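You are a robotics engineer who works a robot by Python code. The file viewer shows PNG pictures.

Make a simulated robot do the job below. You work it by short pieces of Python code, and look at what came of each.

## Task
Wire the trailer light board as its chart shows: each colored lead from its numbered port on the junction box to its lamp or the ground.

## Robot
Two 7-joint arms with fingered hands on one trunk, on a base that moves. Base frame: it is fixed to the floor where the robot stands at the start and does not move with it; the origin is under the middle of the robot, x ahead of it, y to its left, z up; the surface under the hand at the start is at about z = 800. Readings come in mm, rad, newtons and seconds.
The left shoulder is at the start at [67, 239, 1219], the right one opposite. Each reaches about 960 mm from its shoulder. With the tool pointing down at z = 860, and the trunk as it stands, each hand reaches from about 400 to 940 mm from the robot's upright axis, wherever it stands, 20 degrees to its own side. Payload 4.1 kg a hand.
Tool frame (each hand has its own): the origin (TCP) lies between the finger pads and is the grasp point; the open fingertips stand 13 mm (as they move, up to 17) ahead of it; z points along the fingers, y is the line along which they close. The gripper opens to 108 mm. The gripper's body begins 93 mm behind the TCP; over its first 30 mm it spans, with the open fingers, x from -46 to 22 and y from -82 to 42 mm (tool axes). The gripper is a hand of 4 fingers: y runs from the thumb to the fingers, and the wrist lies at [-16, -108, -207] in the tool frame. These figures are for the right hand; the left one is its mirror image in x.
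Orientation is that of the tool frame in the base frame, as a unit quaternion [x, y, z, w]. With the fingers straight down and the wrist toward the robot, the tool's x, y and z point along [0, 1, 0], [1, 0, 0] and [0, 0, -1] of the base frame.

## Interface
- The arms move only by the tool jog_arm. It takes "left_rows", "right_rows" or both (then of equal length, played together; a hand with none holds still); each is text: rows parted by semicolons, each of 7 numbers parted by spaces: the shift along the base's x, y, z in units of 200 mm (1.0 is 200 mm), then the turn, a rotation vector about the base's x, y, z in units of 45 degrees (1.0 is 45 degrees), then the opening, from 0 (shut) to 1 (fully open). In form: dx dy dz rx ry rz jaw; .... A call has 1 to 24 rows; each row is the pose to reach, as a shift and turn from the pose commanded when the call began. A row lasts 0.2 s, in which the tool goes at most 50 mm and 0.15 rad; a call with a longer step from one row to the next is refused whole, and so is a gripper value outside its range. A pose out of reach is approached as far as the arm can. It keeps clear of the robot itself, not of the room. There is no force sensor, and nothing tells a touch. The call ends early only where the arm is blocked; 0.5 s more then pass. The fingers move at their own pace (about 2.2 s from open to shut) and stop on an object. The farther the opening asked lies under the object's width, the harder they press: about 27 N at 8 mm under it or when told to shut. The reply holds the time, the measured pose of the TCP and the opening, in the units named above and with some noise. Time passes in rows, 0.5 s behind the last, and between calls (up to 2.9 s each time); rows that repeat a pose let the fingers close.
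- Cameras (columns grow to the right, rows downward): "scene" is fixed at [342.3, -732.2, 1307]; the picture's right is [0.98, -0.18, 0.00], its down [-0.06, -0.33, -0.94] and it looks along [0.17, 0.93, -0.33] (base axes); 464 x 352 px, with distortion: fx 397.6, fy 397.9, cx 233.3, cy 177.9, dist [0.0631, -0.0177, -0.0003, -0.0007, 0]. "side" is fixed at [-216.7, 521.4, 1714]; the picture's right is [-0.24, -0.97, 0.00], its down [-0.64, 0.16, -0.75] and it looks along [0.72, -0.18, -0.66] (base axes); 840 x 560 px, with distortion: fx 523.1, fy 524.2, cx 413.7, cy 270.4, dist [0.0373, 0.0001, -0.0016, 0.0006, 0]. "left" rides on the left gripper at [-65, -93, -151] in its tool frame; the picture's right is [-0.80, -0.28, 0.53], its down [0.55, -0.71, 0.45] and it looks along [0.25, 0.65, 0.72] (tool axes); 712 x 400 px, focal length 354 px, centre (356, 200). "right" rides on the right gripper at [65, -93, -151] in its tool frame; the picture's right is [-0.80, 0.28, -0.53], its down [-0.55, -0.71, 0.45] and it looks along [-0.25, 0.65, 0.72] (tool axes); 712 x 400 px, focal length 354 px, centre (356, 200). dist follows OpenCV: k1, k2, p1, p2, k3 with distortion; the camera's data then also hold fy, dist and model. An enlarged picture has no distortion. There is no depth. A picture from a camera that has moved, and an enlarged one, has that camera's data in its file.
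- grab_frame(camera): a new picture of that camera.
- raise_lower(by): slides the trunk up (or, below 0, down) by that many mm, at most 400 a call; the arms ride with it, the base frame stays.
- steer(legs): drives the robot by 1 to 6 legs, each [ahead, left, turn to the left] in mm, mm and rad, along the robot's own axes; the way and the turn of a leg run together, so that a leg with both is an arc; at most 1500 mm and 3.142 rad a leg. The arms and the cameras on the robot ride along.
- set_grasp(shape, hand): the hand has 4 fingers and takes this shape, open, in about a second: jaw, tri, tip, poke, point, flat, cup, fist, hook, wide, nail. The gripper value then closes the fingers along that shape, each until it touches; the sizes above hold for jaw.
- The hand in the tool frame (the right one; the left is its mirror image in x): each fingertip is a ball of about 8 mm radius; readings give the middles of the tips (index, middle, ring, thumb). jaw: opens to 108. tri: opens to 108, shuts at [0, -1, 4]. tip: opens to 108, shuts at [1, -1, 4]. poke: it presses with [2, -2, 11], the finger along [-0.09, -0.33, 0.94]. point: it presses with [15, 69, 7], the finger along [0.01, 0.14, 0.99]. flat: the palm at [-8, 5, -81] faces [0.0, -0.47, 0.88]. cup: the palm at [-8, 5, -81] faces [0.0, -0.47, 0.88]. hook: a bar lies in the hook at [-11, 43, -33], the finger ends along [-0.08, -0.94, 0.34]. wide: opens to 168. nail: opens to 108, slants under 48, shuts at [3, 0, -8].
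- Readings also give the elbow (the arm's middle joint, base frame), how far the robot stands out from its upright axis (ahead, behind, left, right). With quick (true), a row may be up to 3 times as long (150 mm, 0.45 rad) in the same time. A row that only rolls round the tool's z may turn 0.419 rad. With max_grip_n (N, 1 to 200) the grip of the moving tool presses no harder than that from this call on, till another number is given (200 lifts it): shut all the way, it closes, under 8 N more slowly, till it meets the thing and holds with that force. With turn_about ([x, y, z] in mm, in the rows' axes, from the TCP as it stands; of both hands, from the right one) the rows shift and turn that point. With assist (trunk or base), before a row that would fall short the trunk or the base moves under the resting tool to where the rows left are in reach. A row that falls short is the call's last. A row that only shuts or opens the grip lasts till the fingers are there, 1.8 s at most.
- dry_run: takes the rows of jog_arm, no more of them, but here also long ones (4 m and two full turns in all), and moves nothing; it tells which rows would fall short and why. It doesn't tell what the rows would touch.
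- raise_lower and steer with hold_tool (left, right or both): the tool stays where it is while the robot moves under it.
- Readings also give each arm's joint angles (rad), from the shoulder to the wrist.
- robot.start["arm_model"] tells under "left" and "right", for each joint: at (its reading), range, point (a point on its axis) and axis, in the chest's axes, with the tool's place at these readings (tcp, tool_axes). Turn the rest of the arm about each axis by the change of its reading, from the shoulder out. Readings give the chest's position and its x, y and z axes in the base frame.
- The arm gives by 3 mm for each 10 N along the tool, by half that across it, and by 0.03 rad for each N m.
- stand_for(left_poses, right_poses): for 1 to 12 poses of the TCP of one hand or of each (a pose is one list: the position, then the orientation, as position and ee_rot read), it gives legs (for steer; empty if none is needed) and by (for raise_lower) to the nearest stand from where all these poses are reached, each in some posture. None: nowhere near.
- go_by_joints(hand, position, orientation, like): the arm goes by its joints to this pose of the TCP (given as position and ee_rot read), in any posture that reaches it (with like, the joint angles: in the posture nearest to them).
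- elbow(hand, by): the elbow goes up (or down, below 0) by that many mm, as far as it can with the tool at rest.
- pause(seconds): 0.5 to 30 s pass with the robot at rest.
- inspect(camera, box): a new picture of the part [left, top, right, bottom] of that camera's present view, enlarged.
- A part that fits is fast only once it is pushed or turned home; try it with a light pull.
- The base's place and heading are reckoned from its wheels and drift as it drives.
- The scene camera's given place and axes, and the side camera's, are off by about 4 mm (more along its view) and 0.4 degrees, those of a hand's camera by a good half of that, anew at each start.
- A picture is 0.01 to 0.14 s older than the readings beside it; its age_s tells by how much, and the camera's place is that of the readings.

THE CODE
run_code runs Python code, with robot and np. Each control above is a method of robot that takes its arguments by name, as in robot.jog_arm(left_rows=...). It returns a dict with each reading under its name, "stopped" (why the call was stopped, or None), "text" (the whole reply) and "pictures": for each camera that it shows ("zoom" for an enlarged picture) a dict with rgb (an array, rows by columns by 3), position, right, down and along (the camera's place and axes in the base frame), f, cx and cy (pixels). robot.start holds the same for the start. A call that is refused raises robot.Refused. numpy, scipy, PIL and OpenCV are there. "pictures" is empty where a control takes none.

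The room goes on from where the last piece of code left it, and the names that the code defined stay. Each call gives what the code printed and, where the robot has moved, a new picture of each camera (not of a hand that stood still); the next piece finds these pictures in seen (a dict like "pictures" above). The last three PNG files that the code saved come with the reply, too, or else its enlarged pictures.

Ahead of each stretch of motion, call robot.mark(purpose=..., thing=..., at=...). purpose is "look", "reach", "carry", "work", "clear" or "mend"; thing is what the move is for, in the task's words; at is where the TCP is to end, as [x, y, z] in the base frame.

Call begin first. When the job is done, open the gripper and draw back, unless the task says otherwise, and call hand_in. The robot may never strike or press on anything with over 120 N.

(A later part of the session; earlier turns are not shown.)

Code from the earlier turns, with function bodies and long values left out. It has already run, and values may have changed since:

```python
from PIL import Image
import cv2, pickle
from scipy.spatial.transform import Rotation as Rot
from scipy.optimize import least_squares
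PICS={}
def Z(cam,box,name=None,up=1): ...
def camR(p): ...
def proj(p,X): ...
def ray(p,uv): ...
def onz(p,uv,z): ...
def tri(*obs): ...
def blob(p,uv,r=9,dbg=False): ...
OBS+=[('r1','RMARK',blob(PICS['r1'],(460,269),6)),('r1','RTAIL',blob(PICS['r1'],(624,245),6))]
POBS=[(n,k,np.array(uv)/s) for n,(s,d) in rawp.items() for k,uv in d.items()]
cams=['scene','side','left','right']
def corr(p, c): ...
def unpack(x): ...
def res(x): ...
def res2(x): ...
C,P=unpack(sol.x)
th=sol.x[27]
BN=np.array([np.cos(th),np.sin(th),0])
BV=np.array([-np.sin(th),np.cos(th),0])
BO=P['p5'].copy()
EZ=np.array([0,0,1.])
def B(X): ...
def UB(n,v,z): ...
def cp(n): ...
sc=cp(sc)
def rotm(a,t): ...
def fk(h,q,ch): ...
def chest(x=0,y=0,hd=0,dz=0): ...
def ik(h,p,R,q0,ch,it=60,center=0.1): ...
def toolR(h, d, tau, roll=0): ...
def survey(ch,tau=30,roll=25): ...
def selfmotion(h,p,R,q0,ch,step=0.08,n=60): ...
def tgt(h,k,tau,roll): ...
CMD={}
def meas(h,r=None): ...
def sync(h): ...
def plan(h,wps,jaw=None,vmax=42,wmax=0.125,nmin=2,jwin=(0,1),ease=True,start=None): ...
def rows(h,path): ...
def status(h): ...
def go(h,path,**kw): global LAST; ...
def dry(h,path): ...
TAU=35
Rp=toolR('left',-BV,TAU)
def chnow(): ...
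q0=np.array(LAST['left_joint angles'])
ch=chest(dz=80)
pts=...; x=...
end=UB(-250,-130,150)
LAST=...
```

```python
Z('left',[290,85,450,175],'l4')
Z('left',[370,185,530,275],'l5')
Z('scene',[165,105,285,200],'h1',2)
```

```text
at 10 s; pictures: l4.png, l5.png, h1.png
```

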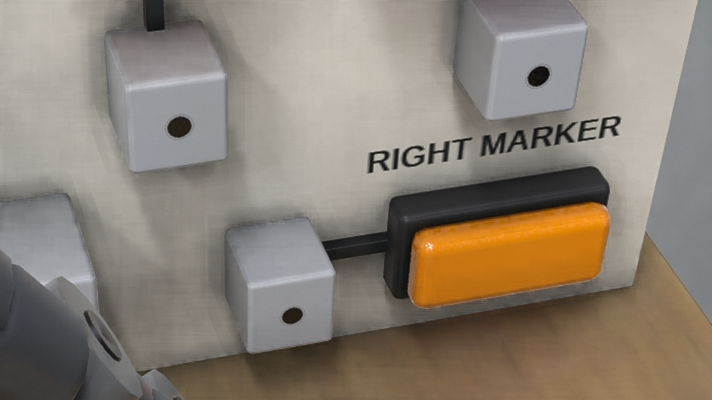

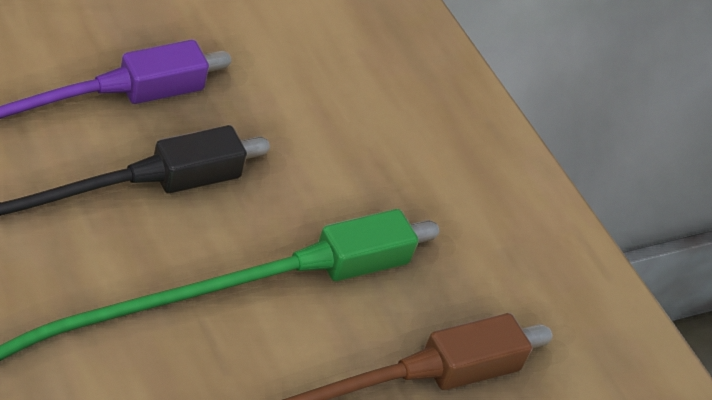

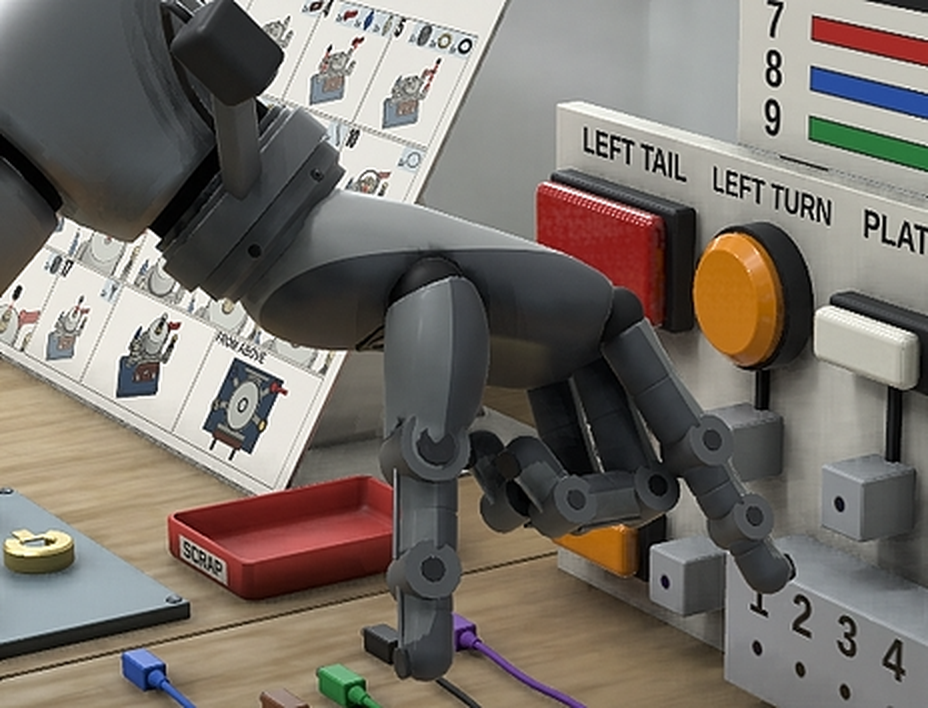

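```python
from scipy.ndimage import gaussian_filter, map_coordinates
from scipy.spatial import ConvexHull
def fib(n):
    i=np.arange(n)+0.5; z=1-2*i/n; a=np.pi*(1+5**.5)*i; return np.c_[np.sqrt(1-z*z)*np.cos(a),np.sqrt(1-z*z)*np.sin(a),z]
SPH=fib(160); RR=1.1
BODY=np.concatenate([np.array([sx*(12-RR),sy*(6-RR),sz*(6-RR)])+RR*SPH for sx in(-1,1) for sy in(-1,1) for sz in(-1,1)])
aa=np.linspace(0,2*np.pi,48,endpoint=False); CIR=np.c_[0*aa,np.cos(aa),np.sin(aa)]
PIN=np.concatenate([[12,0,0]+2.5*CIR,[20.2,0,0]+2.5*CIR,[21.5,0,0]+1.7*CIR,[22,0,0]+0.8*CIR])
BOOT=np.concatenate([[-12,0,0]+3.7*CIR,[-21,0,0]+2.6*CIR])
def hull(p,M,c,R):
    uv=proj(p,M@R.T+c); h=ConvexHull(uv).vertices; return uv[h],M[h]
def inside(poly,pts,m=0):
    return np.array([cv2.pointPolygonTest(poly.astype(np.float32).reshape(-1,1,2),(float(u),float(v)),True)>-m for u,v in pts])
def contour(p,c,R,step=5,occ=()):
    H={k:hull(p,M,c,R) for k,M in(('b',BODY),('p',PIN),('t',BOOT))}; out=[]
    for k in 'bpt':
        uv,M=H[k]; uv2=np.roll(uv,-1,0); M2=np.roll(M,-1,0); L=np.linalg.norm(uv2-uv,axis=1); cs=np.r_[0,np.cumsum(L)]
        s=np.arange(step/2,cs[-1],step); i=np.searchsorted(cs,s)-1; a=((s-cs[i])/L[i])[:,None]
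        pts=uv[i]*(1-a)+uv2[i]*a; X=M[i]*(1-a)+M2[i]*a; t=(uv2[i]-uv[i])/L[i][:,None]; nn=np.c_[t[:,1],-t[:,0]]
        ok=(pts[:,0]>3)&(pts[:,1]>3)&(pts[:,0]<p['rgb'].shape[1]-3)&(pts[:,1]<p['rgb'].shape[0]-3)
        for k2 in 'bpt':
            if k2!=k: ok&=~inside(H[k2][0],pts,2)
        if k=='t': ok&=X[:,0]>-20
        for o in occ: ok&=~inside(o,pts,3)
        out.append((pts[ok],X[ok],nn[ok],np.full(ok.sum(),{'b':1,'p':1,'t':0.4}[k])))
    return [np.concatenate(z) for z in zip(*out)]
def edges(p,pts,nn,rad):
    im=p.setdefault('_g',gaussian_filter(p['rgb'].astype(float),(1,1,0)))
    s=np.arange(-rad-1,rad+1.01,0.5); Q=pts[:,None,:]+nn[:,None,:]*s[None,:,None]-0.5
    V=np.stack([map_coordinates(im[...,k],[Q[...,1],Q[...,0]],order=1,mode='nearest') for k in range(3)],-1)
    V=np.sqrt(V+8)*20; m=V.mean(-1,keepdims=True); V=(V-m)*2+m
    G=np.linalg.norm(V[:,4:]-V[:,:-4],axis=-1); s=s[2:-2]; Gw=G*np.exp(-0.5*(s/(rad*0.9))**2)
    j=Gw.argmax(1); j=np.clip(j,1,len(s)-2); r=np.arange(len(j)); a,b,c_=G[r,j-1],G[r,j],G[r,j+1]
    d=np.clip(0.5*(a-c_)/np.minimum(a-2*b+c_,-1e-6),-1,1)
    return s[j]+0.5*d,np.clip(b/25,0,1)
def fitplug(ps,c,R,sig=(5,5,5,0.2,0.2,0.2),rads=(4,3,2,1.2,0.8,0.6),occ=None,init=None):
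    """ps: corrected pictures; prior (c,R) with sigmas in plug axes; rads in mm"""
    x=np.zeros(6) if init is None else np.array(init,float); sig=np.array(sig,float)
    pose=lambda x:(c+R@x[:3],R@Rot.from_rotvec(x[3:]).as_matrix())
    for rad in rads:
        cc,RRm=pose(x); D=[]
        for i,p in enumerate(ps):
            sc_=p['f']/((cc-p['position'])@p['along'])
            pts,X,nn,w=contour(p,cc,RRm,step=max(2,0.6*sc_),occ=occ[i] if occ else ())
            if len(pts)==0: continue
            d,g=edges(p,pts,nn,max(2.0,rad*sc_)); D.append((p,X,pts+nn*d[:,None],nn,w*g,sc_))
        k=max(rad*0.35,0.2)
        def f(x):
            cc,RRm=pose(x); r=[]
            for p,X,t,nn,w,sc_ in D:
                e=((proj(p,X@RRm.T+cc)-t)*nn).sum(1)/sc_; r.append(w*np.sign(e)*k*np.sqrt(np.log1p((e/k)**2))/0.45)
            return np.r_[np.concatenate(r),x/sig]
        s=least_squares(f,x,x_scale=[1,1,1,.05,.05,.05]); x=s.x
    cc,RRm=pose(x); e=np.concatenate([np.abs(((proj(p,X@RRm.T+cc)-t)*nn).sum(1)/sc_) for p,X,t,nn,w,sc_ in D])
    return cc,RRm,dict(x=x,inl=float((e<0.3).mean()),n=len(e),sd=np.sqrt(np.diag(np.linalg.inv(s.jac.T@s.jac))))
def draw(p,plugs=(),pts=(),name=None,polys=(),up=1):
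    im=np.ascontiguousarray(cv2.resize(p['rgb'],None,fx=up,fy=up,interpolation=cv2.INTER_CUBIC))
    for c,R in plugs:
        for M in(BODY,PIN,BOOT): cv2.polylines(im,[np.round((hull(p,M,c,R)[0]*up-0.5)*16).astype(np.int32)],True,(0,255,255),1,cv2.LINE_AA,4)
    for o in polys: cv2.polylines(im,[np.round((o*up-0.5)*16).astype(np.int32)],True,(255,128,0),1,cv2.LINE_AA,4)
    for X in pts:
        u=proj(p,X)[0]*up-0.5
        if np.abs(u).max()<5000: cv2.circle(im,tuple(int(round(a*16)) for a in u),32,(255,0,255),-1,cv2.LINE_AA,4)
    if name: Image.fromarray(im).save(name+'.png')
    return im
def flatR(d): d=np.array(d,float)/np.linalg.norm(d); return np.c_[d,np.cross(EZ,d),EZ]
p=cp('l5'); F=[]
for k in('purpleR','blackR','greenR','brownR'):
    c,R,i=fitplug([p],P[k]-6*EZ,flatR(-BV),sig=(5,5,0.01,0.001,0.001,0.2)); F.append((c,R)); print(k,i['x'],i['inl'])
draw(p,F,name='o1'); draw(cp('l4'),pts=[P[k] for k in('RTURN','RTAIL','RMARK')],name='o2')
```

```text
purpleR [-0.63 -1.22 -0.    0.    0.    0.02] 0.7218543046357616
blackR [-0.68 -1.08 -0.    0.    0.   -0.01] 0.6066666666666667
greenR [-0.97 -1.25 -0.    0.    0.    0.03] 0.5771812080536913
brownR [-0.97 -0.99 -0.    0.    0.    0.01] 0.6551724137931034
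at 10 s; pictures: o1.png, o2.png
```

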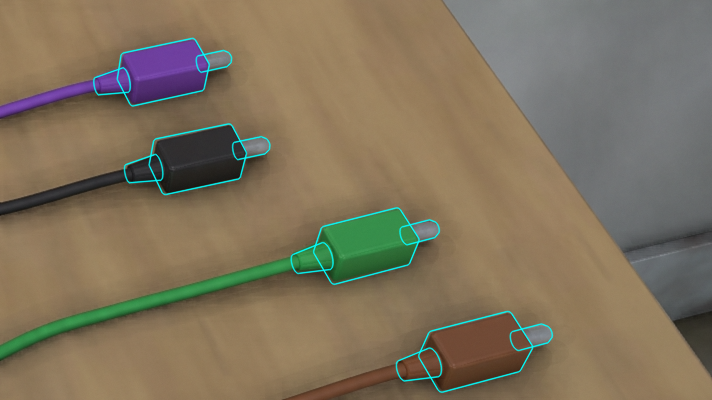

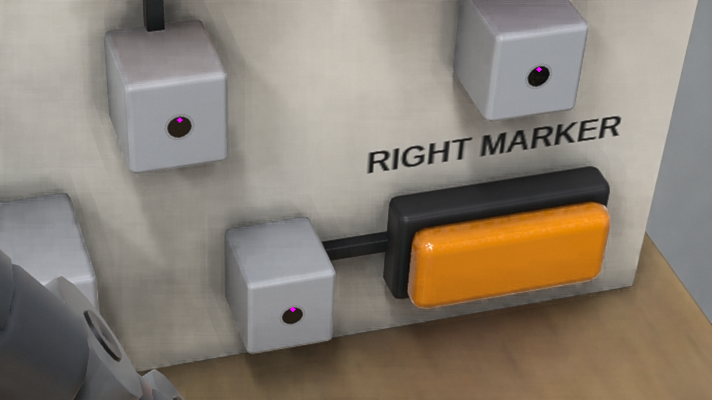

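```python
def setmodel(L=12,W=6,H=6,r=1.1,pl=22,pr=2.5):
    global BODY,PIN,BOOT
    BODY=np.concatenate([np.array([sx*(L-r),sy*(W-r),sz*(H-r)])+r*SPH for sx in(-1,1) for sy in(-1,1) for sz in(-1,1)])
    PIN=np.concatenate([[L,0,0]+pr*CIR,[pl-1.8,0,0]+pr*CIR,[pl-.5,0,0]+1.7*CIR,[pl,0,0]+0.8*CIR])
    BOOT=np.concatenate([[-L,0,0]+3.6*CIR,[-L-8.5,0,0]+2.6*CIR])
def score():
    s=[]
    for n,k in(('l5','greenR'),('l5','brownR'),('t2','greenR'),('t1','redR'),('sp2','yellowR')):
        c,R,i=fitplug([cp(n)],P[k]-6*EZ,flatR(-BV),sig=(5,5,0.01,0.001,0.001,0.2),rads=(2,1,0.6)); s.append(i['inl'])
    return np.round(s,2),round(np.mean(s),3)
for kw in [{},dict(r=1.8),dict(r=2.2),dict(r=1.8,H=5.5),dict(r=1.5,H=5.5),dict(r=1.2,H=5.5),dict(r=1.2,H=5.5,W=5.5),dict(r=1.2,H=5),dict(r=1.5,H=5.5,L=11.5,pl=21.5),dict(r=1.2,H=5.5,W=5.75,L=11.5,pl=21.5)]:
    setmodel(**kw); print(kw,score())
```

```text
{} (array([0.65, 0.65, 0.82, 0.65, 0.58]), np.float64(0.67))
{'r': 1.8} (array([0.97, 0.94, 0.87, 0.94, 0.95]), np.float64(0.931))
{'r': 2.2} (array([0.97, 0.94, 0.84, 0.9 , 0.91]), np.float64(0.913))
{'r': 1.8, 'H': 5.5} (array([0.97, 0.87, 0.86, 0.6 , 0.59]), np.float64(0.776))
{'r': 1.5, 'H': 5.5} (array([0.96, 0.94, 0.86, 0.82, 0.92]), np.float64(0.9))
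{'r': 1.2, 'H': 5.5} (array([0.92, 0.88, 0.88, 0.92, 0.91]), np.float64(0.902))
{'r': 1.2, 'H': 5.5, 'W': 5.5} (array([0.55, 0.72, 0.74, 0.47, 0.47]), np.float64(0.589))
{'r': 1.2, 'H': 5} (array([0.88, 0.82, 0.86, 0.48, 0.56]), np.float64(0.72))
{'r': 1.5, 'H': 5.5, 'L': 11.5, 'pl': 21.5} (array([0.9 , 0.81, 0.78, 0.66, 0.79]), np.float64(0.786))
{'r': 1.2, 'H': 5.5, 'W': 5.75, 'L': 11.5, 'pl': 21.5} (array([0.96, 0.82, 0.57, 0.62, 0.66]), np.float64(0.728))
at 10 s; pictures: none, as the robot has not moved
```

```python
setmodel(r=1.9)
SB={f'p{i}':np.array([0,30.*(5-i),0]) for i in range(1,10)}
SB.update(GND=[12,0,74],PLATE=[12,82,74],BACK=[12,-82,74],LTURN=[12,172,74],RTURN=[12,-172,74],LTAIL=[12,275,74],RTAIL=[12,-275,74],LMARK=[12,205,2],RMARK=[12,-205,2])
SB={k:np.array(v,float) for k,v in SB.items()}
HOBS=list(OBS)
for k,uv in dict(RTURN=(180,127),RTAIL=(539,76),RMARK=(292,315)).items(): HOBS.append(('l4',k,blob(PICS['l4'],uv,17)))
ST={n:0 for n in PICS}; ST['l4']=ST['l5']=1
PLOBS=[]
def addplug(n,k,c0=None,R0=None):
    p=cp(n); c,R,i=fitplug([p],P[k]-6*EZ if c0 is None else c0,flatR(BV*(1 if k[-1]=='L' else -1)) if R0 is None else R0,sig=(5,5,0.01,0.001,0.001,0.2),rads=(3,2,1,0.6))
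    if i['inl']>0.6: PLOBS.append((n,k,proj(p,c)[0]))
    return c,R,i
for n,k,_ in POBS+[('l5',c+'R',0) for c in('purple','black','green','brown')]:
    c,R,i=addplug(n,k); print(n,k,B(c),round(np.degrees(i['x'][5]),1),round(i['inl'],2))
def BA(verbose=True):
    global C,BO,BN,BV,th,PL
    pk=sorted({o[1] for o in PLOBS}); sts=sorted({(PICS[o[0]]['cam'],ST[o[0]]) for o in HOBS+PLOBS if PICS[o[0]]['cam'] in('left','right')})
    def f(x):
        Cc={c:x[6*i:6*i+6] for i,c in enumerate(cams)}; o=x[24:27]; Rb=Rot.from_rotvec([0,0,x[27]]).as_matrix(); j=28+2*len(pk); r=[]; pp={}
        def pic(n):
            if n not in pp:
                p=PICS[n]; c=Cc[p['cam']]; s=(p['cam'],ST[n])
                if s in sts: i=j+6*sts.index(s); c=c+x[i:i+6]
                pp[n]=corr(p,c)
            return pp[n]
        for n,k,uv in HOBS:
            p=pic(n); X=o+Rb@SB[k]; r+=list((proj(p,X)[0]-uv)/max(0.4,0.1*p['f']/np.linalg.norm(X-p['position'])))
        for n,k,uv in PLOBS:
            i=28+2*pk.index(k); p=pic(n); X=o+Rb@np.r_[x[i:i+2],-33]; r+=list((proj(p,X)[0]-uv)/max(0.8,0.25*p['f']/np.linalg.norm(X-p['position'])))
        for c in cams:
            s=1 if c in('scene','side') else 0.55
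            r+=list(Cc[c][:3]/(np.array([2.5,2.5,4])*s))+list(Cc[c][3:]/(0.0045*s))
        r+=list((x[j:].reshape(-1,6)/[.3,.3,.3,.001,.001,.001]).ravel())+[(o[2]-839)/1.0]
        return np.array(r)
    x0=np.r_[np.concatenate([C[c] for c in cams]),BO,th,np.concatenate([B(P[k])[:2] for k in pk]),np.zeros(6*len(sts))]
    s=least_squares(f,x0,x_scale='jac',loss='soft_l1'); x=s.x; sd=np.sqrt(np.diag(np.linalg.inv(s.jac.T@s.jac)))
    C={c:x[6*i:6*i+6] for i,c in enumerate(cams)}; BO=x[24:27].copy(); th=x[27]; BN=np.array([np.cos(th),np.sin(th),0]); BV=np.array([-np.sin(th),np.cos(th),0])
    for i,k in enumerate(pk): P[k]=UB(*x[28+2*i:30+2*i],-27)
    for k in SB: P[k]=UB(*SB[k])
    if verbose:
        print('cost',round(s.cost,1),len(s.fun),'BO',BO,sd[24:27],np.degrees(th))
        for i,c in enumerate(cams): print(c,C[c][:3],np.degrees(C[c][3:]),sd[6*i:6*i+3])
        print(np.c_[x[28+2*len(pk):].reshape(-1,6)*[1,1,1,1000,1000,1000]])
BA()
Rp=toolR('left',-BV,TAU)
robot.mark(purpose="reach",thing="purple lead's plug",at=[743,50,809])
go('left',plan('left',[(UB(-100,-228,45),Rp)],jaw=0.27,jwin=(0,0.5)))
```

```text
sp1 purpleR [ -53.65 -255.69  -33.01] -0.3 0.88
sp1 blackR [ -88.1  -252.95  -33.01] -0.1 0.92
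sp1 greenR [-128.16 -285.51  -33.01] 0.3 0.92
sp1 brownR [-166.6  -297.58  -33.01] -0.0 0.92
sp2 blueR [-206.07 -218.88  -33.01] -1.3 0.95
sp2 yellowR [-272.24 -267.34  -33.01] -2.3 0.96
sp2 whiteR [-313.55 -217.64  -33.01] 2.7 0.89
sp2 redR [-346.2  -274.36  -33.01] 0.3 0.95
sp2 orangeR [-370.26 -215.04  -33.01] 0.4 0.99
sp3 purpleL [-53.9  282.38 -33.01] -0.8 0.68
sp3 blackL [-88.32 285.5  -33.01] -1.2 0.76
sp3 greenL [-130.86  252.66  -33.01] -0.9 0.77
sp3 brownL [-166.46  240.37  -33.01] -1.0 0.62
sp3 blueL [-196.1   319.53  -33.01] -2.5 0.88
sp3 yellowL [-251.36  270.51  -33.01] -3.9 0.85
sp3 whiteL [-338.6   319.77  -33.01] 2.2 0.62
sp3 redL [-348.76  263.75  -33.01] -0.3 0.71
sp3 orangeL [-375.12  323.02  -33.01] -0.7 0.85
lp1 purpleL [-54.68 280.94 -33.01] -0.3 0.87
lp1 blackL [-89.21 283.72 -33.01] -0.0 0.9
lp1 greenL [-131.69  251.13  -33.01] 0.3 0.91
lp1 brownL [-167.37  238.9   -33.01] 2.4 0.5
rp1 purpleR [ -54.92 -257.16  -33.01] 0.5 0.85
rp1 blackR [ -89.32 -254.25  -33.01] 0.6 0.86
rp1 greenR [-129.31 -286.91  -33.01] 0.8 0.92
rp1 brownR [-167.69 -298.75  -33.01] 0.3 0.74
dp1 purpleR [ -54.35 -257.87  -33.01] 0.4 0.94
dp1 blackR [ -88.74 -255.    -33.01] 0.9 0.94
dp1 greenR [-128.76 -287.69  -33.01] 0.8 0.94
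dp1 brownR [-167.14 -299.67  -33.01] 0.5 0.93
dp1 blueR [-206.36 -221.12  -33.01] -0.8 0.92
dp1 yellowR [-272.52 -269.84  -33.01] -2.0 0.92
dp1 whiteR [-313.68 -219.91  -33.01] 2.3 0.87
dp1 redR [-346.42 -276.73  -33.01] 0.7 0.98
l5 purpleR [ -56.45 -256.3   -33.01] 0.4 0.94
l5 blackR [ -90.78 -253.41  -33.01] 0.3 0.94
l5 greenR [-130.66 -286.06  -33.01] 0.7 0.97
l5 brownR [-169.02 -297.94  -33.01] 0.6 0.93
cost 27.3 271 BO [694.52 306.71 838.77] [1.39 0.98 0.81] 22.82088683075543
scene [ -2.21   3.67 -11.02] [ 0.02 -0.29  0.06] [1.9 1.2 1.2]
side [-0.29  3.78 -5.26] [ 0.05 -0.22  0.3 ] [1.79 1.52 1.47]
left [ 1.97 -1.59  1.99] [ 0.11 -0.   -0.09] [1.06 1.03 1.36]
right [ 0.3 -0.6 -1.4] [ 0.08 -0.    0.18] [0.95 1.16 1.34]
[[ 0.02  0.05  0.1  -0.42 -0.44 -0.52]
 [ 0.04 -0.1  -0.07  0.81  0.43  0.27]
 [ 0.01 -0.03 -0.02  0.2  -0.01  0.33]]
left B [-100.38 -228.46   45.23] err [-0.38 -0.46  0.23] rot err [-0.03  0.06 -0.09] w 28.7 q [ 0.6   0.54 -1.    1.69  0.09 -1.    1.89] elbow [-320.  228.  192.] chest z 1298.9
  tips [-0.5, 15.4, 3.4] [1.4, -21.2, 1.8] clock 12.8
at 13 s; pictures: scene, left, side
```

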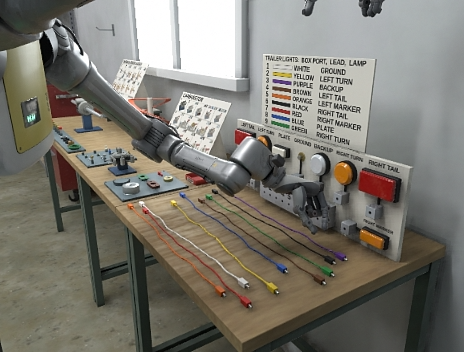

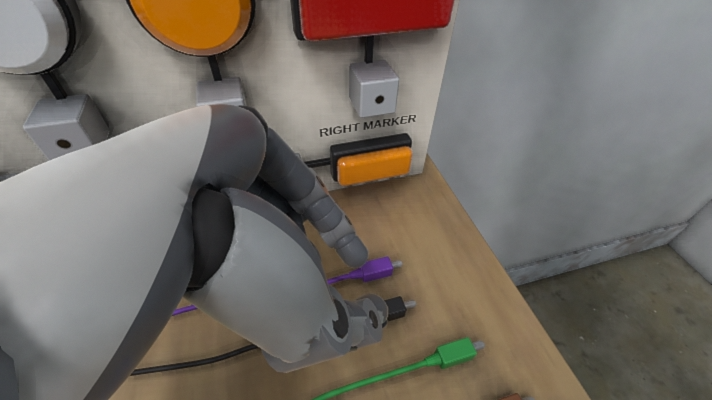

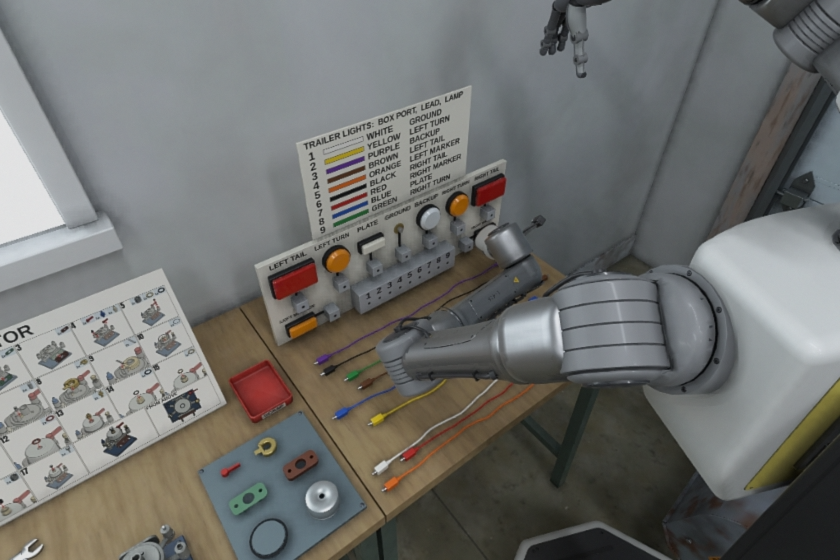

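```python
print(LAST['left_fingertips'])
Z('scene',[280,165,358,250],'h2',2)
Z('left',[290,215,490,375],'l6',2); Z('left',[330,60,450,130],'l7'); Z('left',[20,110,120,170],'l8')
p,R=meas('left'); T=[p+R@np.array(t) for t in LAST['left_fingertips']]
draw(cp('h2'),pts=T+[p],name='o1',up=2); draw(cp('l6'),pts=T+[p],name='o2',up=2); 
Z('right',[100,230,260,350],'r2')
```

```text
[[-0.5, 15.4, 3.4], [10.5, -4.7, -52.3], [27.0, -7.2, -60.8], [1.4, -21.2, 1.8]]
at 13 s; pictures: o1.png, o2.png, r2.png
```

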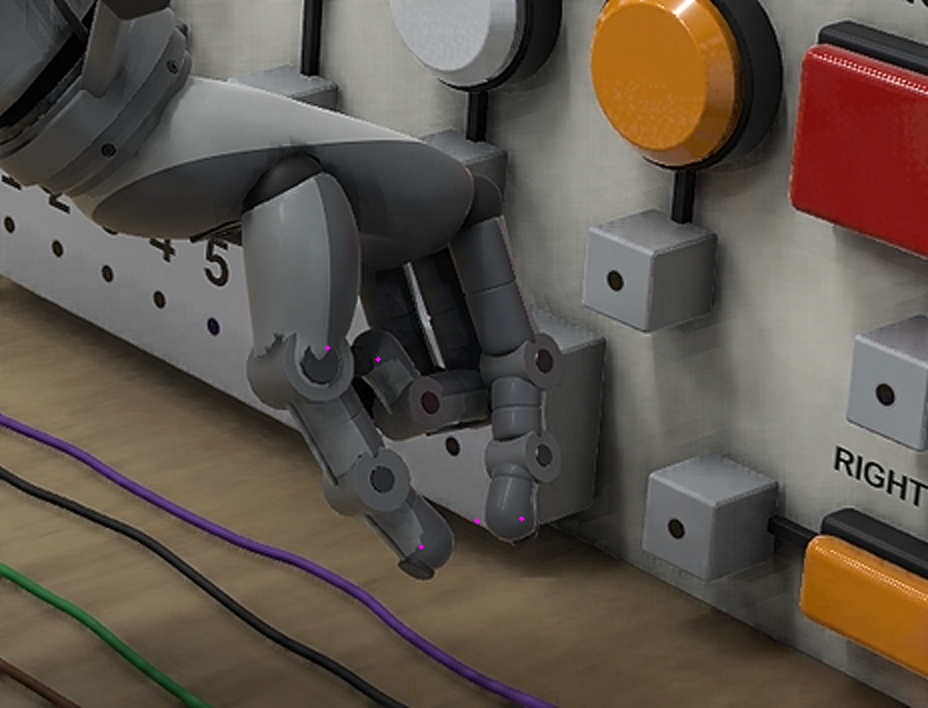

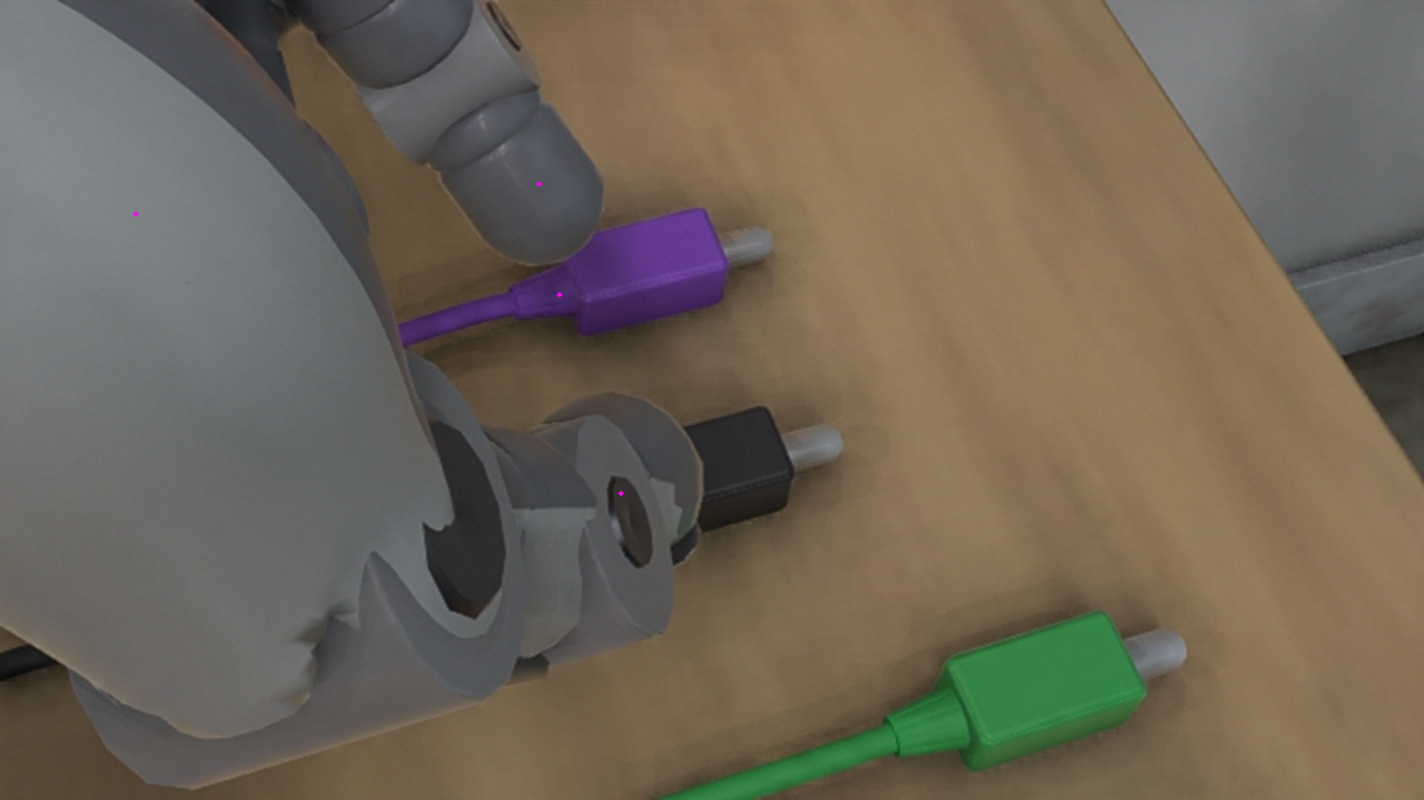

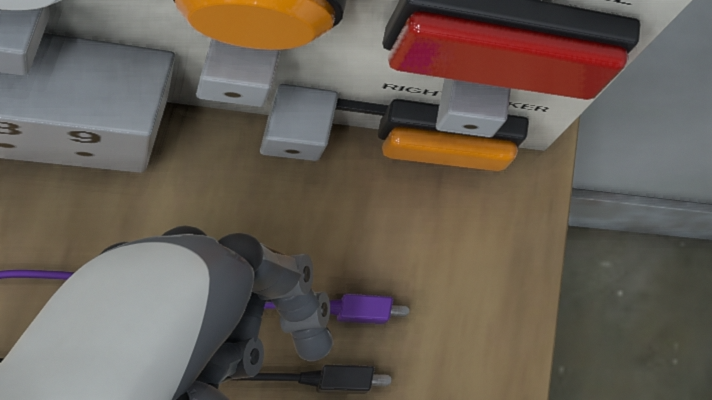

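```python
def ontool(pic,uv,h,axis,val):
    p,R=meas(h); o,d=ray(pic,uv); o=R.T@(o-p); d=R.T@d; return o+d*(val-o[axis])/d[axis]
for nm,uv,x in [('i tip',(512,515),-0.5),('i dip',(521,456),-2.5),('i pip',(521,362),-4.5),('t tip',(424,545),1.4),('t ip',(367,488),1.4),('t mcp',(300,372),1.4),('t nail',(416,579),1.4),('i nail',(516,545),-0.5)]:
    print(nm,ontool(cp('h2'),np.array(uv)/2,'left',0,x))
print('tri dip cap',(lambda X:meas('left')[1].T@(X[0]-meas('left')[0]))(tri((cp('h2'),(543/2,455/2)),(cp('r2'),(323,307)),(cp('l6'),(505/2,25/2)))))
print('tri pip cap',(lambda X:meas('left')[1].T@(X[0]-meas('left')[0]))(tri((cp('h2'),(543/2,360/2)),(cp('r2'),(307,273)))))
for n in('l6','l7','l8'): ST[n]=2
ST['r2']=2
def addhole(n,k,chk=2.5):
    p=cp(n); uv=proj(p,P[k])[0]; sc_=p['f']/((P[k]-p['position'])@p['along']); 
    if not(8<uv[0]<p['rgb'].shape[1]-8 and 8<uv[1]<p['rgb'].shape[0]-8): print('out',n,k); return
    b=blob(p,uv-0.5,int(sc_*5.0)); print(n,k,'off mm',(b-uv)/sc_); HOBS.append((n,k,b)); return b
b=addhole('l7','RTAIL'); b2=addhole('l8','BACK')
for k,uv in dict(RTURN=(232,95),RMARK=(292,152),RTAIL=(471,127),p9=(85,154)).items(): HOBS.append(('r2',k,blob(PICS['r2'],uv,10 if k=='p9' else 6)))
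c,R,i=addplug('l6','greenR'); print(B(c),i['inl'])
BA()
draw(cp('l7'),pts=[P['RTAIL']],name='o1');draw(cp('l8'),pts=[P['BACK']],name='o2')
```

```text
i tip [-0.5  12.51  1.54]
i dip [ -2.5   21.68 -13.4 ]
i pip [ -4.5   32.49 -38.85]
t tip [  1.4  -20.05   1.6 ]
t ip [  1.4  -32.27 -18.25]
t mcp [  1.4  -40.59 -54.49]
t nail [  1.4  -26.96   9.73]
i nail [-0.5  10.    9.83]
tri dip cap [ -7.02  26.61 -11.25]
tri pip cap [ -9.56  36.67 -37.21]
l7 RTAIL off mm [0.89 0.56]
l8 BACK off mm [1.47 0.65]
[-129.56 -287.77  -33.  ] 0.9932885906040269
cost 31.6 297 BO [695.22 306.4  838.94] [1.32 0.88 0.76] 22.803215329451387
scene [ -1.82   3.52 -11.23] [ 0.02 -0.27  0.07] [1.79 1.14 1.16]
side [-0.38  3.19 -4.83] [ 0.06 -0.21  0.31] [1.77 1.47 1.41]
left [ 1.83 -2.56  2.02] [ 0.09 -0.02 -0.05] [0.93 0.92 1.27]
right [ 0.81 -0.57 -0.89] [0.05 0.03 0.15] [0.96 1.09 1.27]
[[ 0.06  0.04  0.17 -0.28 -0.29 -0.71]
 [ 0.16 -0.04  0.07  0.36  1.48  0.2 ]
 [-0.18 -0.06 -0.24  0.14 -0.74  0.24]
 [-0.01 -0.18 -0.12  0.88 -0.54  1.11]
 [ 0.04  0.14  0.1  -0.61  0.69 -0.5 ]]
at 13 s; pictures: o1.png, o2.png
```

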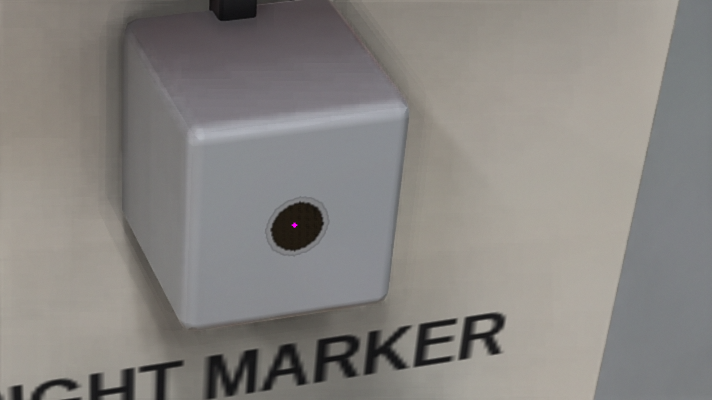

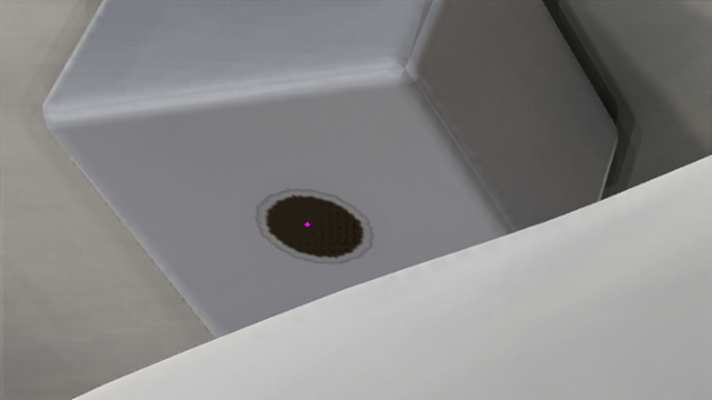

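```python
TAU=40
G={'left':np.array([0.4,-2.9,2.6]),'right':np.array([-0.4,-2.9,2.6])}
def grasp_pose(h,c,d,back=3.0,up=3.0,tau=None):
    R=toolR(h,d,tau or TAU); g=c-np.array(d)*back+EZ*up
    return g-R@G[h],R
c,Rk,i=fitplug([cp('l6')],P['purpleR']-6*EZ,flatR(-BV),sig=(5,5,0.01,0.001,0.001,0.02),rads=(1.5,1,0.6)); print(B(c),i['inl'],B(P['purpleR']))
pg,Rg=grasp_pose('left',c,Rk[:,0]); print(B(pg))
robot.mark(purpose="reach",thing="purple lead's plug",at=[float(x) for x in pg])
go('left',plan('left',[(pg+EZ*24+BV*5,Rg),(pg,Rg)],jaw=0.255,vmax=25))
Z('left',[300,225,460,345],'l9'); Z('scene',[305,215,365,275],'h3',2)
draw(cp('l9'),[(c,Rk)],name='o1',up=2)
```

```text
[ -54.65 -257.61  -33.  ] 0.7905405405405406 [ -54.7  -257.19  -27.  ]
[ -51.79 -253.22  -27.75]
left B [ -51.7  -253.47  -25.44] err [ 0.08 -0.25  2.31] rot err [-0.2   0.05 -0.11] w 25.5 q [ 0.61  0.4  -0.98  1.28  0.01 -0.65  1.93] elbow [-337.  179.  177.] chest z 1298.3
  tips [0.8, 21.4, 5.1] [0.9, -21.6, 2.7] clock 14.7
at 15 s; pictures: scene, left, side, l9.png, h3.png, o1.png
```

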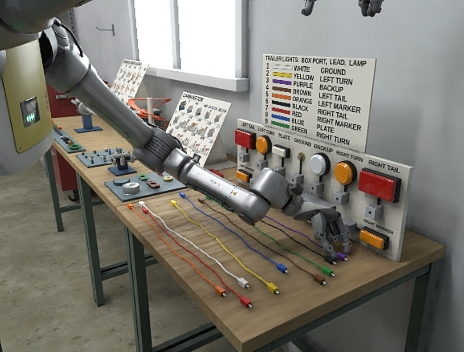

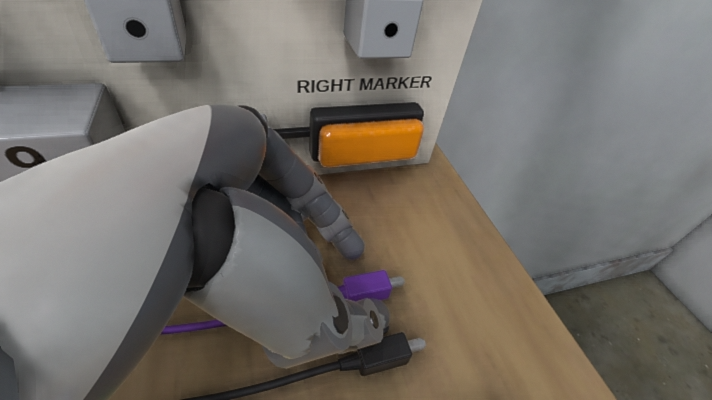

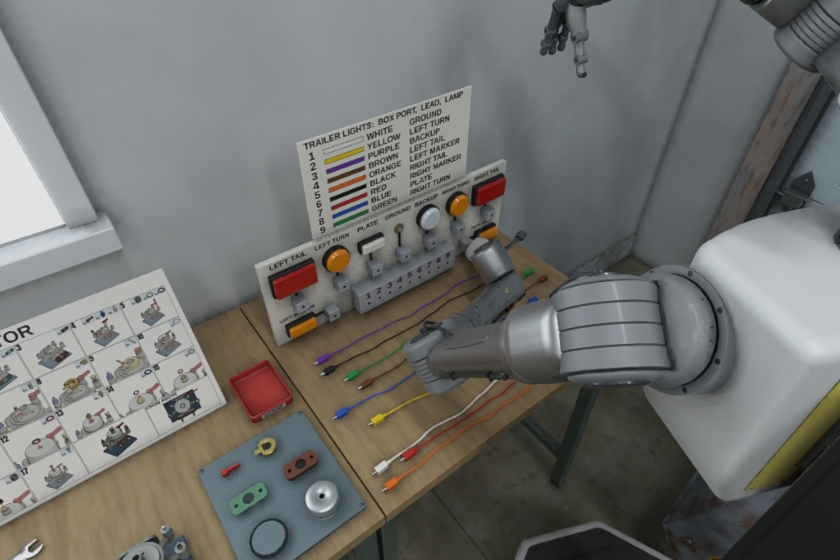

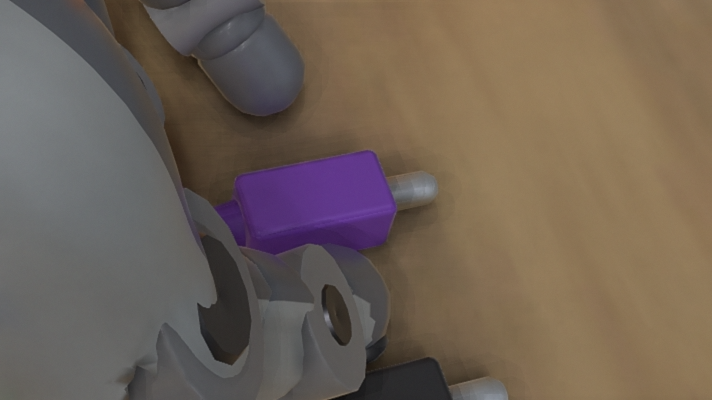

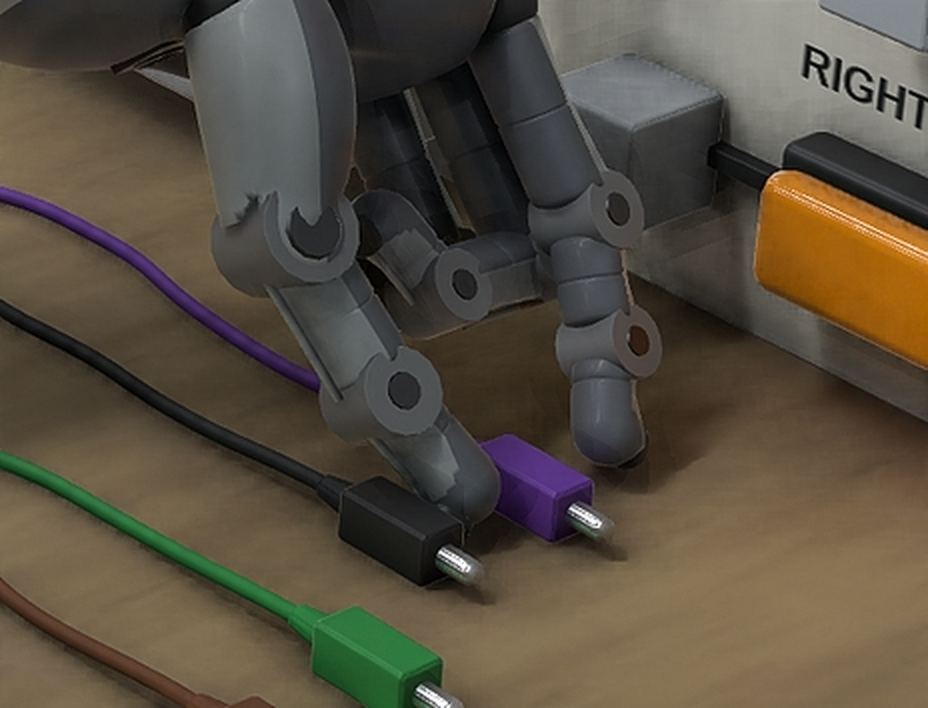

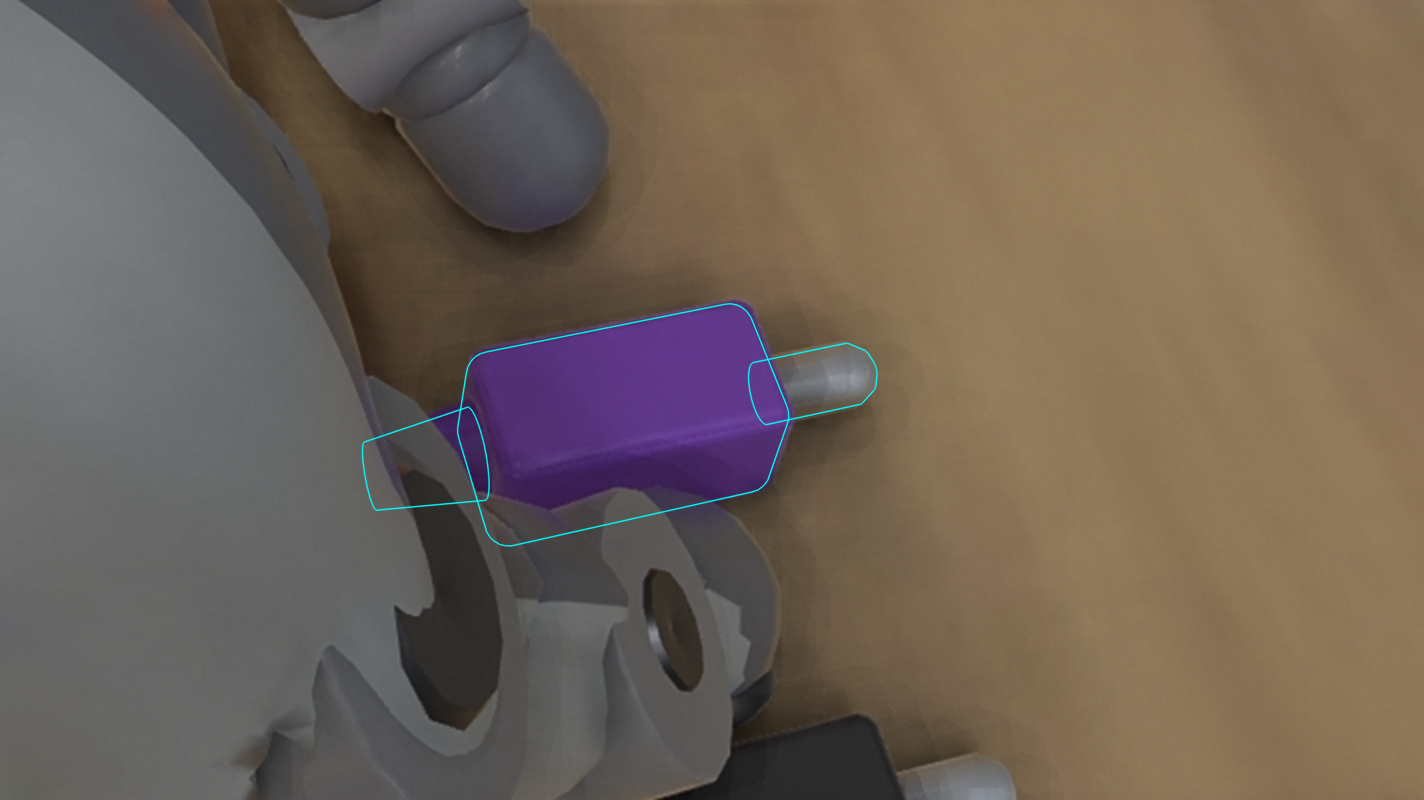

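```python
pg2=pg+EZ*1.1
go('left',[(pg2,Rg,0.2),(pg2,Rg,0.0),(pg2,Rg,0.0)],max_grip_n=20)
Z('left',[300,225,460,345],'l9'); Z('scene',[305,215,365,275],'h3',2)
draw(cp('l9'),[(c,Rk)],name='o1',up=2)
```

```text
left B [ -52.07 -254.08  -26.64] err [-0.28 -0.85  0.01] rot err [-0.18  0.08 -0.05] w 14.2 q [ 0.61  0.4  -0.97  1.29  0.   -0.65  1.93] elbow [-336.  177.  176.] chest z 1298.1
  tips [-1.2, 11.3, 2.8] [-0.8, -11.8, 2.0] clock 16.0
at 16 s; pictures: scene, left, side, l9.png, h3.png, o1.png
```

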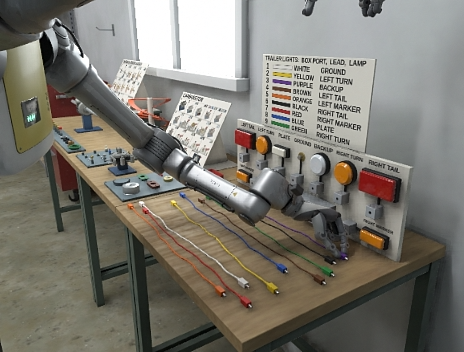

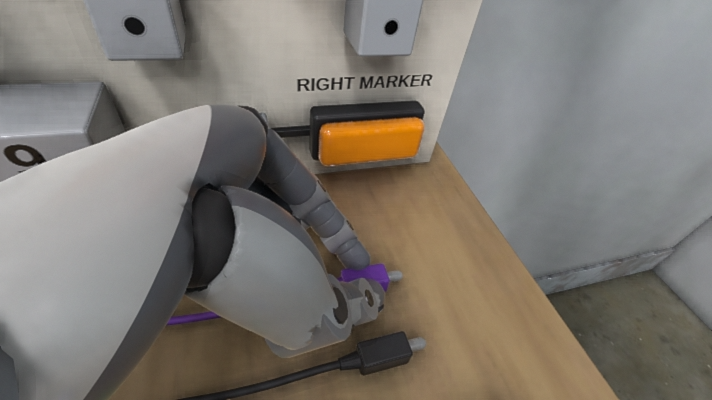

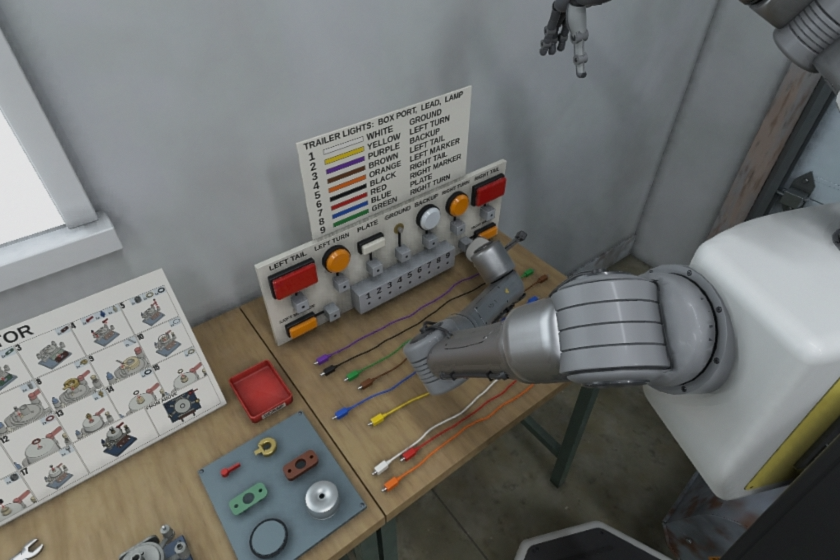

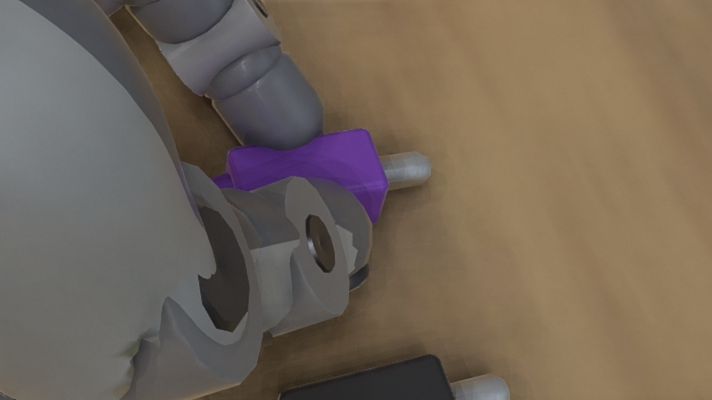

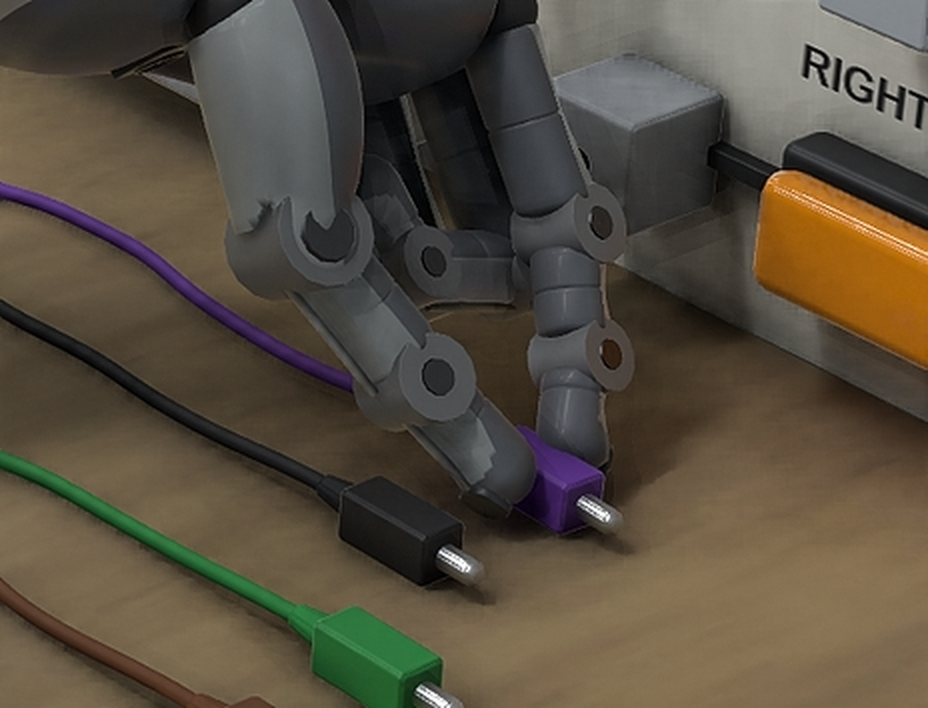

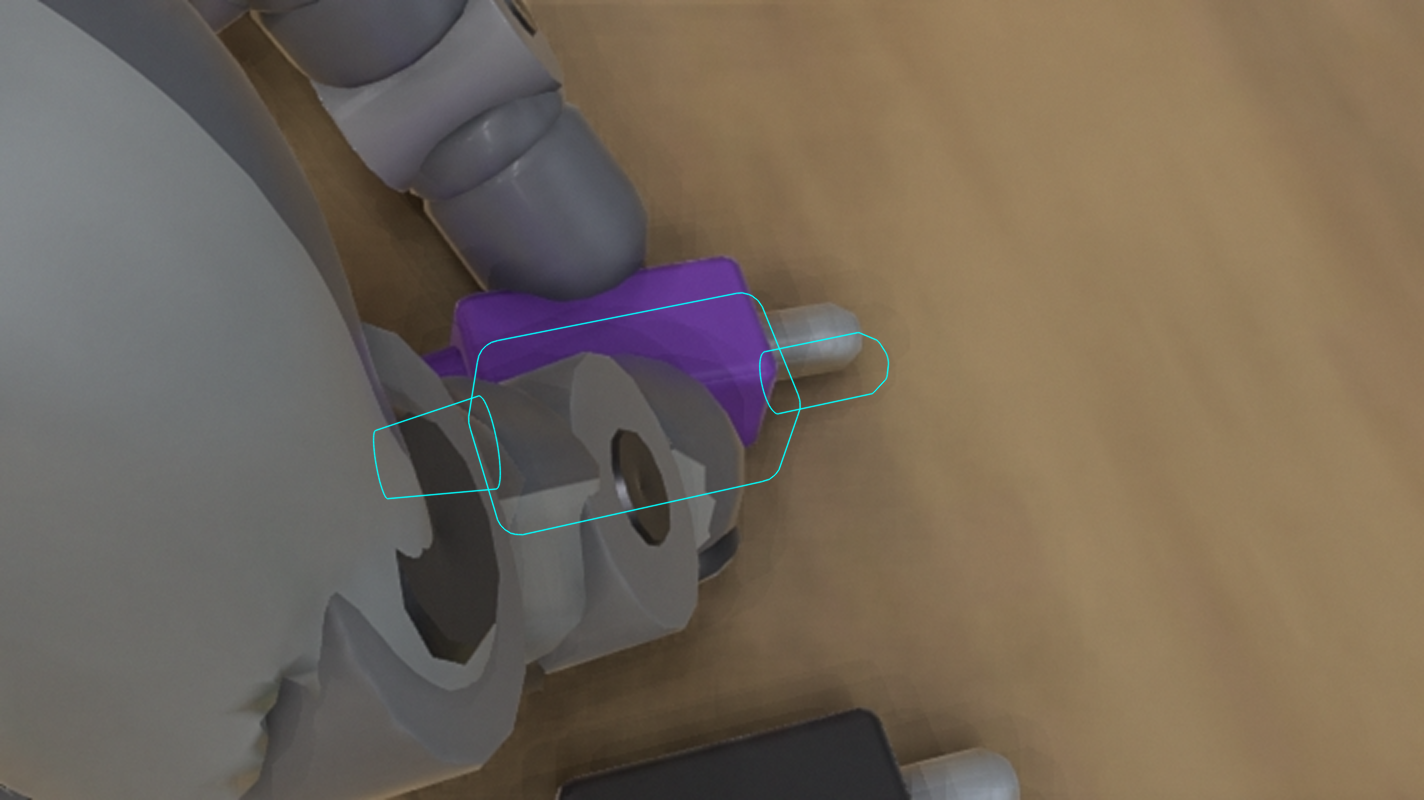

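```python
def tonorm(p,poly): return (np.array(poly,float)-[p['cx'],p['cy']])/p['f']
OCC={'left':[tonorm(PICS['l9'],[(-300,0),(100,0),(160,90),(182,160),(212,182),(250,188),(290,174),(325,180),(355,197),(372,228),(372,290),(350,320),(270,400),(-300,400)]),
  tonorm(PICS['l9'],[(120,0),(272,0),(282,50),(322,100),(324,132),(300,150),(250,150),(210,100)])]}
OCC['right']=[o*[-1,1] for o in OCC['left']]
def occ(p,h): return [o*p['f']+[p['cx'],p['cy']] for o in OCC[h]]
pl=cp('l9'); ps=cp('h3')
c0=c+BN*2.6+BV*1
so=[np.array([(420,380),(500,400),(538,450),(535,490),(505,520),(420,500)])/2,np.array([(535,380),(610,380),(612,470),(580,462),(535,430)])/2]
for pics,oc,sig in [([pl],[occ(pl,'left')],(4,4,0.7,0.05,0.1,0.1)),([pl,ps],[occ(pl,'left'),so],(4,4,3,0.1,0.1,0.1))]:
    c1,R1,i=fitplug(pics,c0,Rk,sig=sig,occ=oc,rads=(2,1.5,1,0.6)); p,R=meas('left')
    print(B(c1),np.degrees(i['x'][3:]),i['inl'],i['n'],'tool',R.T@(c1-p),i['sd'])
draw(pl,[(c1,R1)],name='o1',up=2,polys=occ(pl,'left')); draw(ps,[(c1,R1)],name='o2',up=2)
```

```text
[ -50.71 -256.76  -32.7 ] [-0.75  1.66 -2.03] 0.8169014084507042 71 tool [1.84 1.35 6.37] [0.29 0.44 0.67 0.05 0.03 0.02]
[ -51.12 -256.65  -32.1 ] [-5.34  0.03 -2.35] 0.7217391304347827 115 tool [1.54 0.94 5.84] [0.13 0.25 0.33 0.05 0.03 0.02]
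at 16 s; pictures: o1.png, o2.png
```

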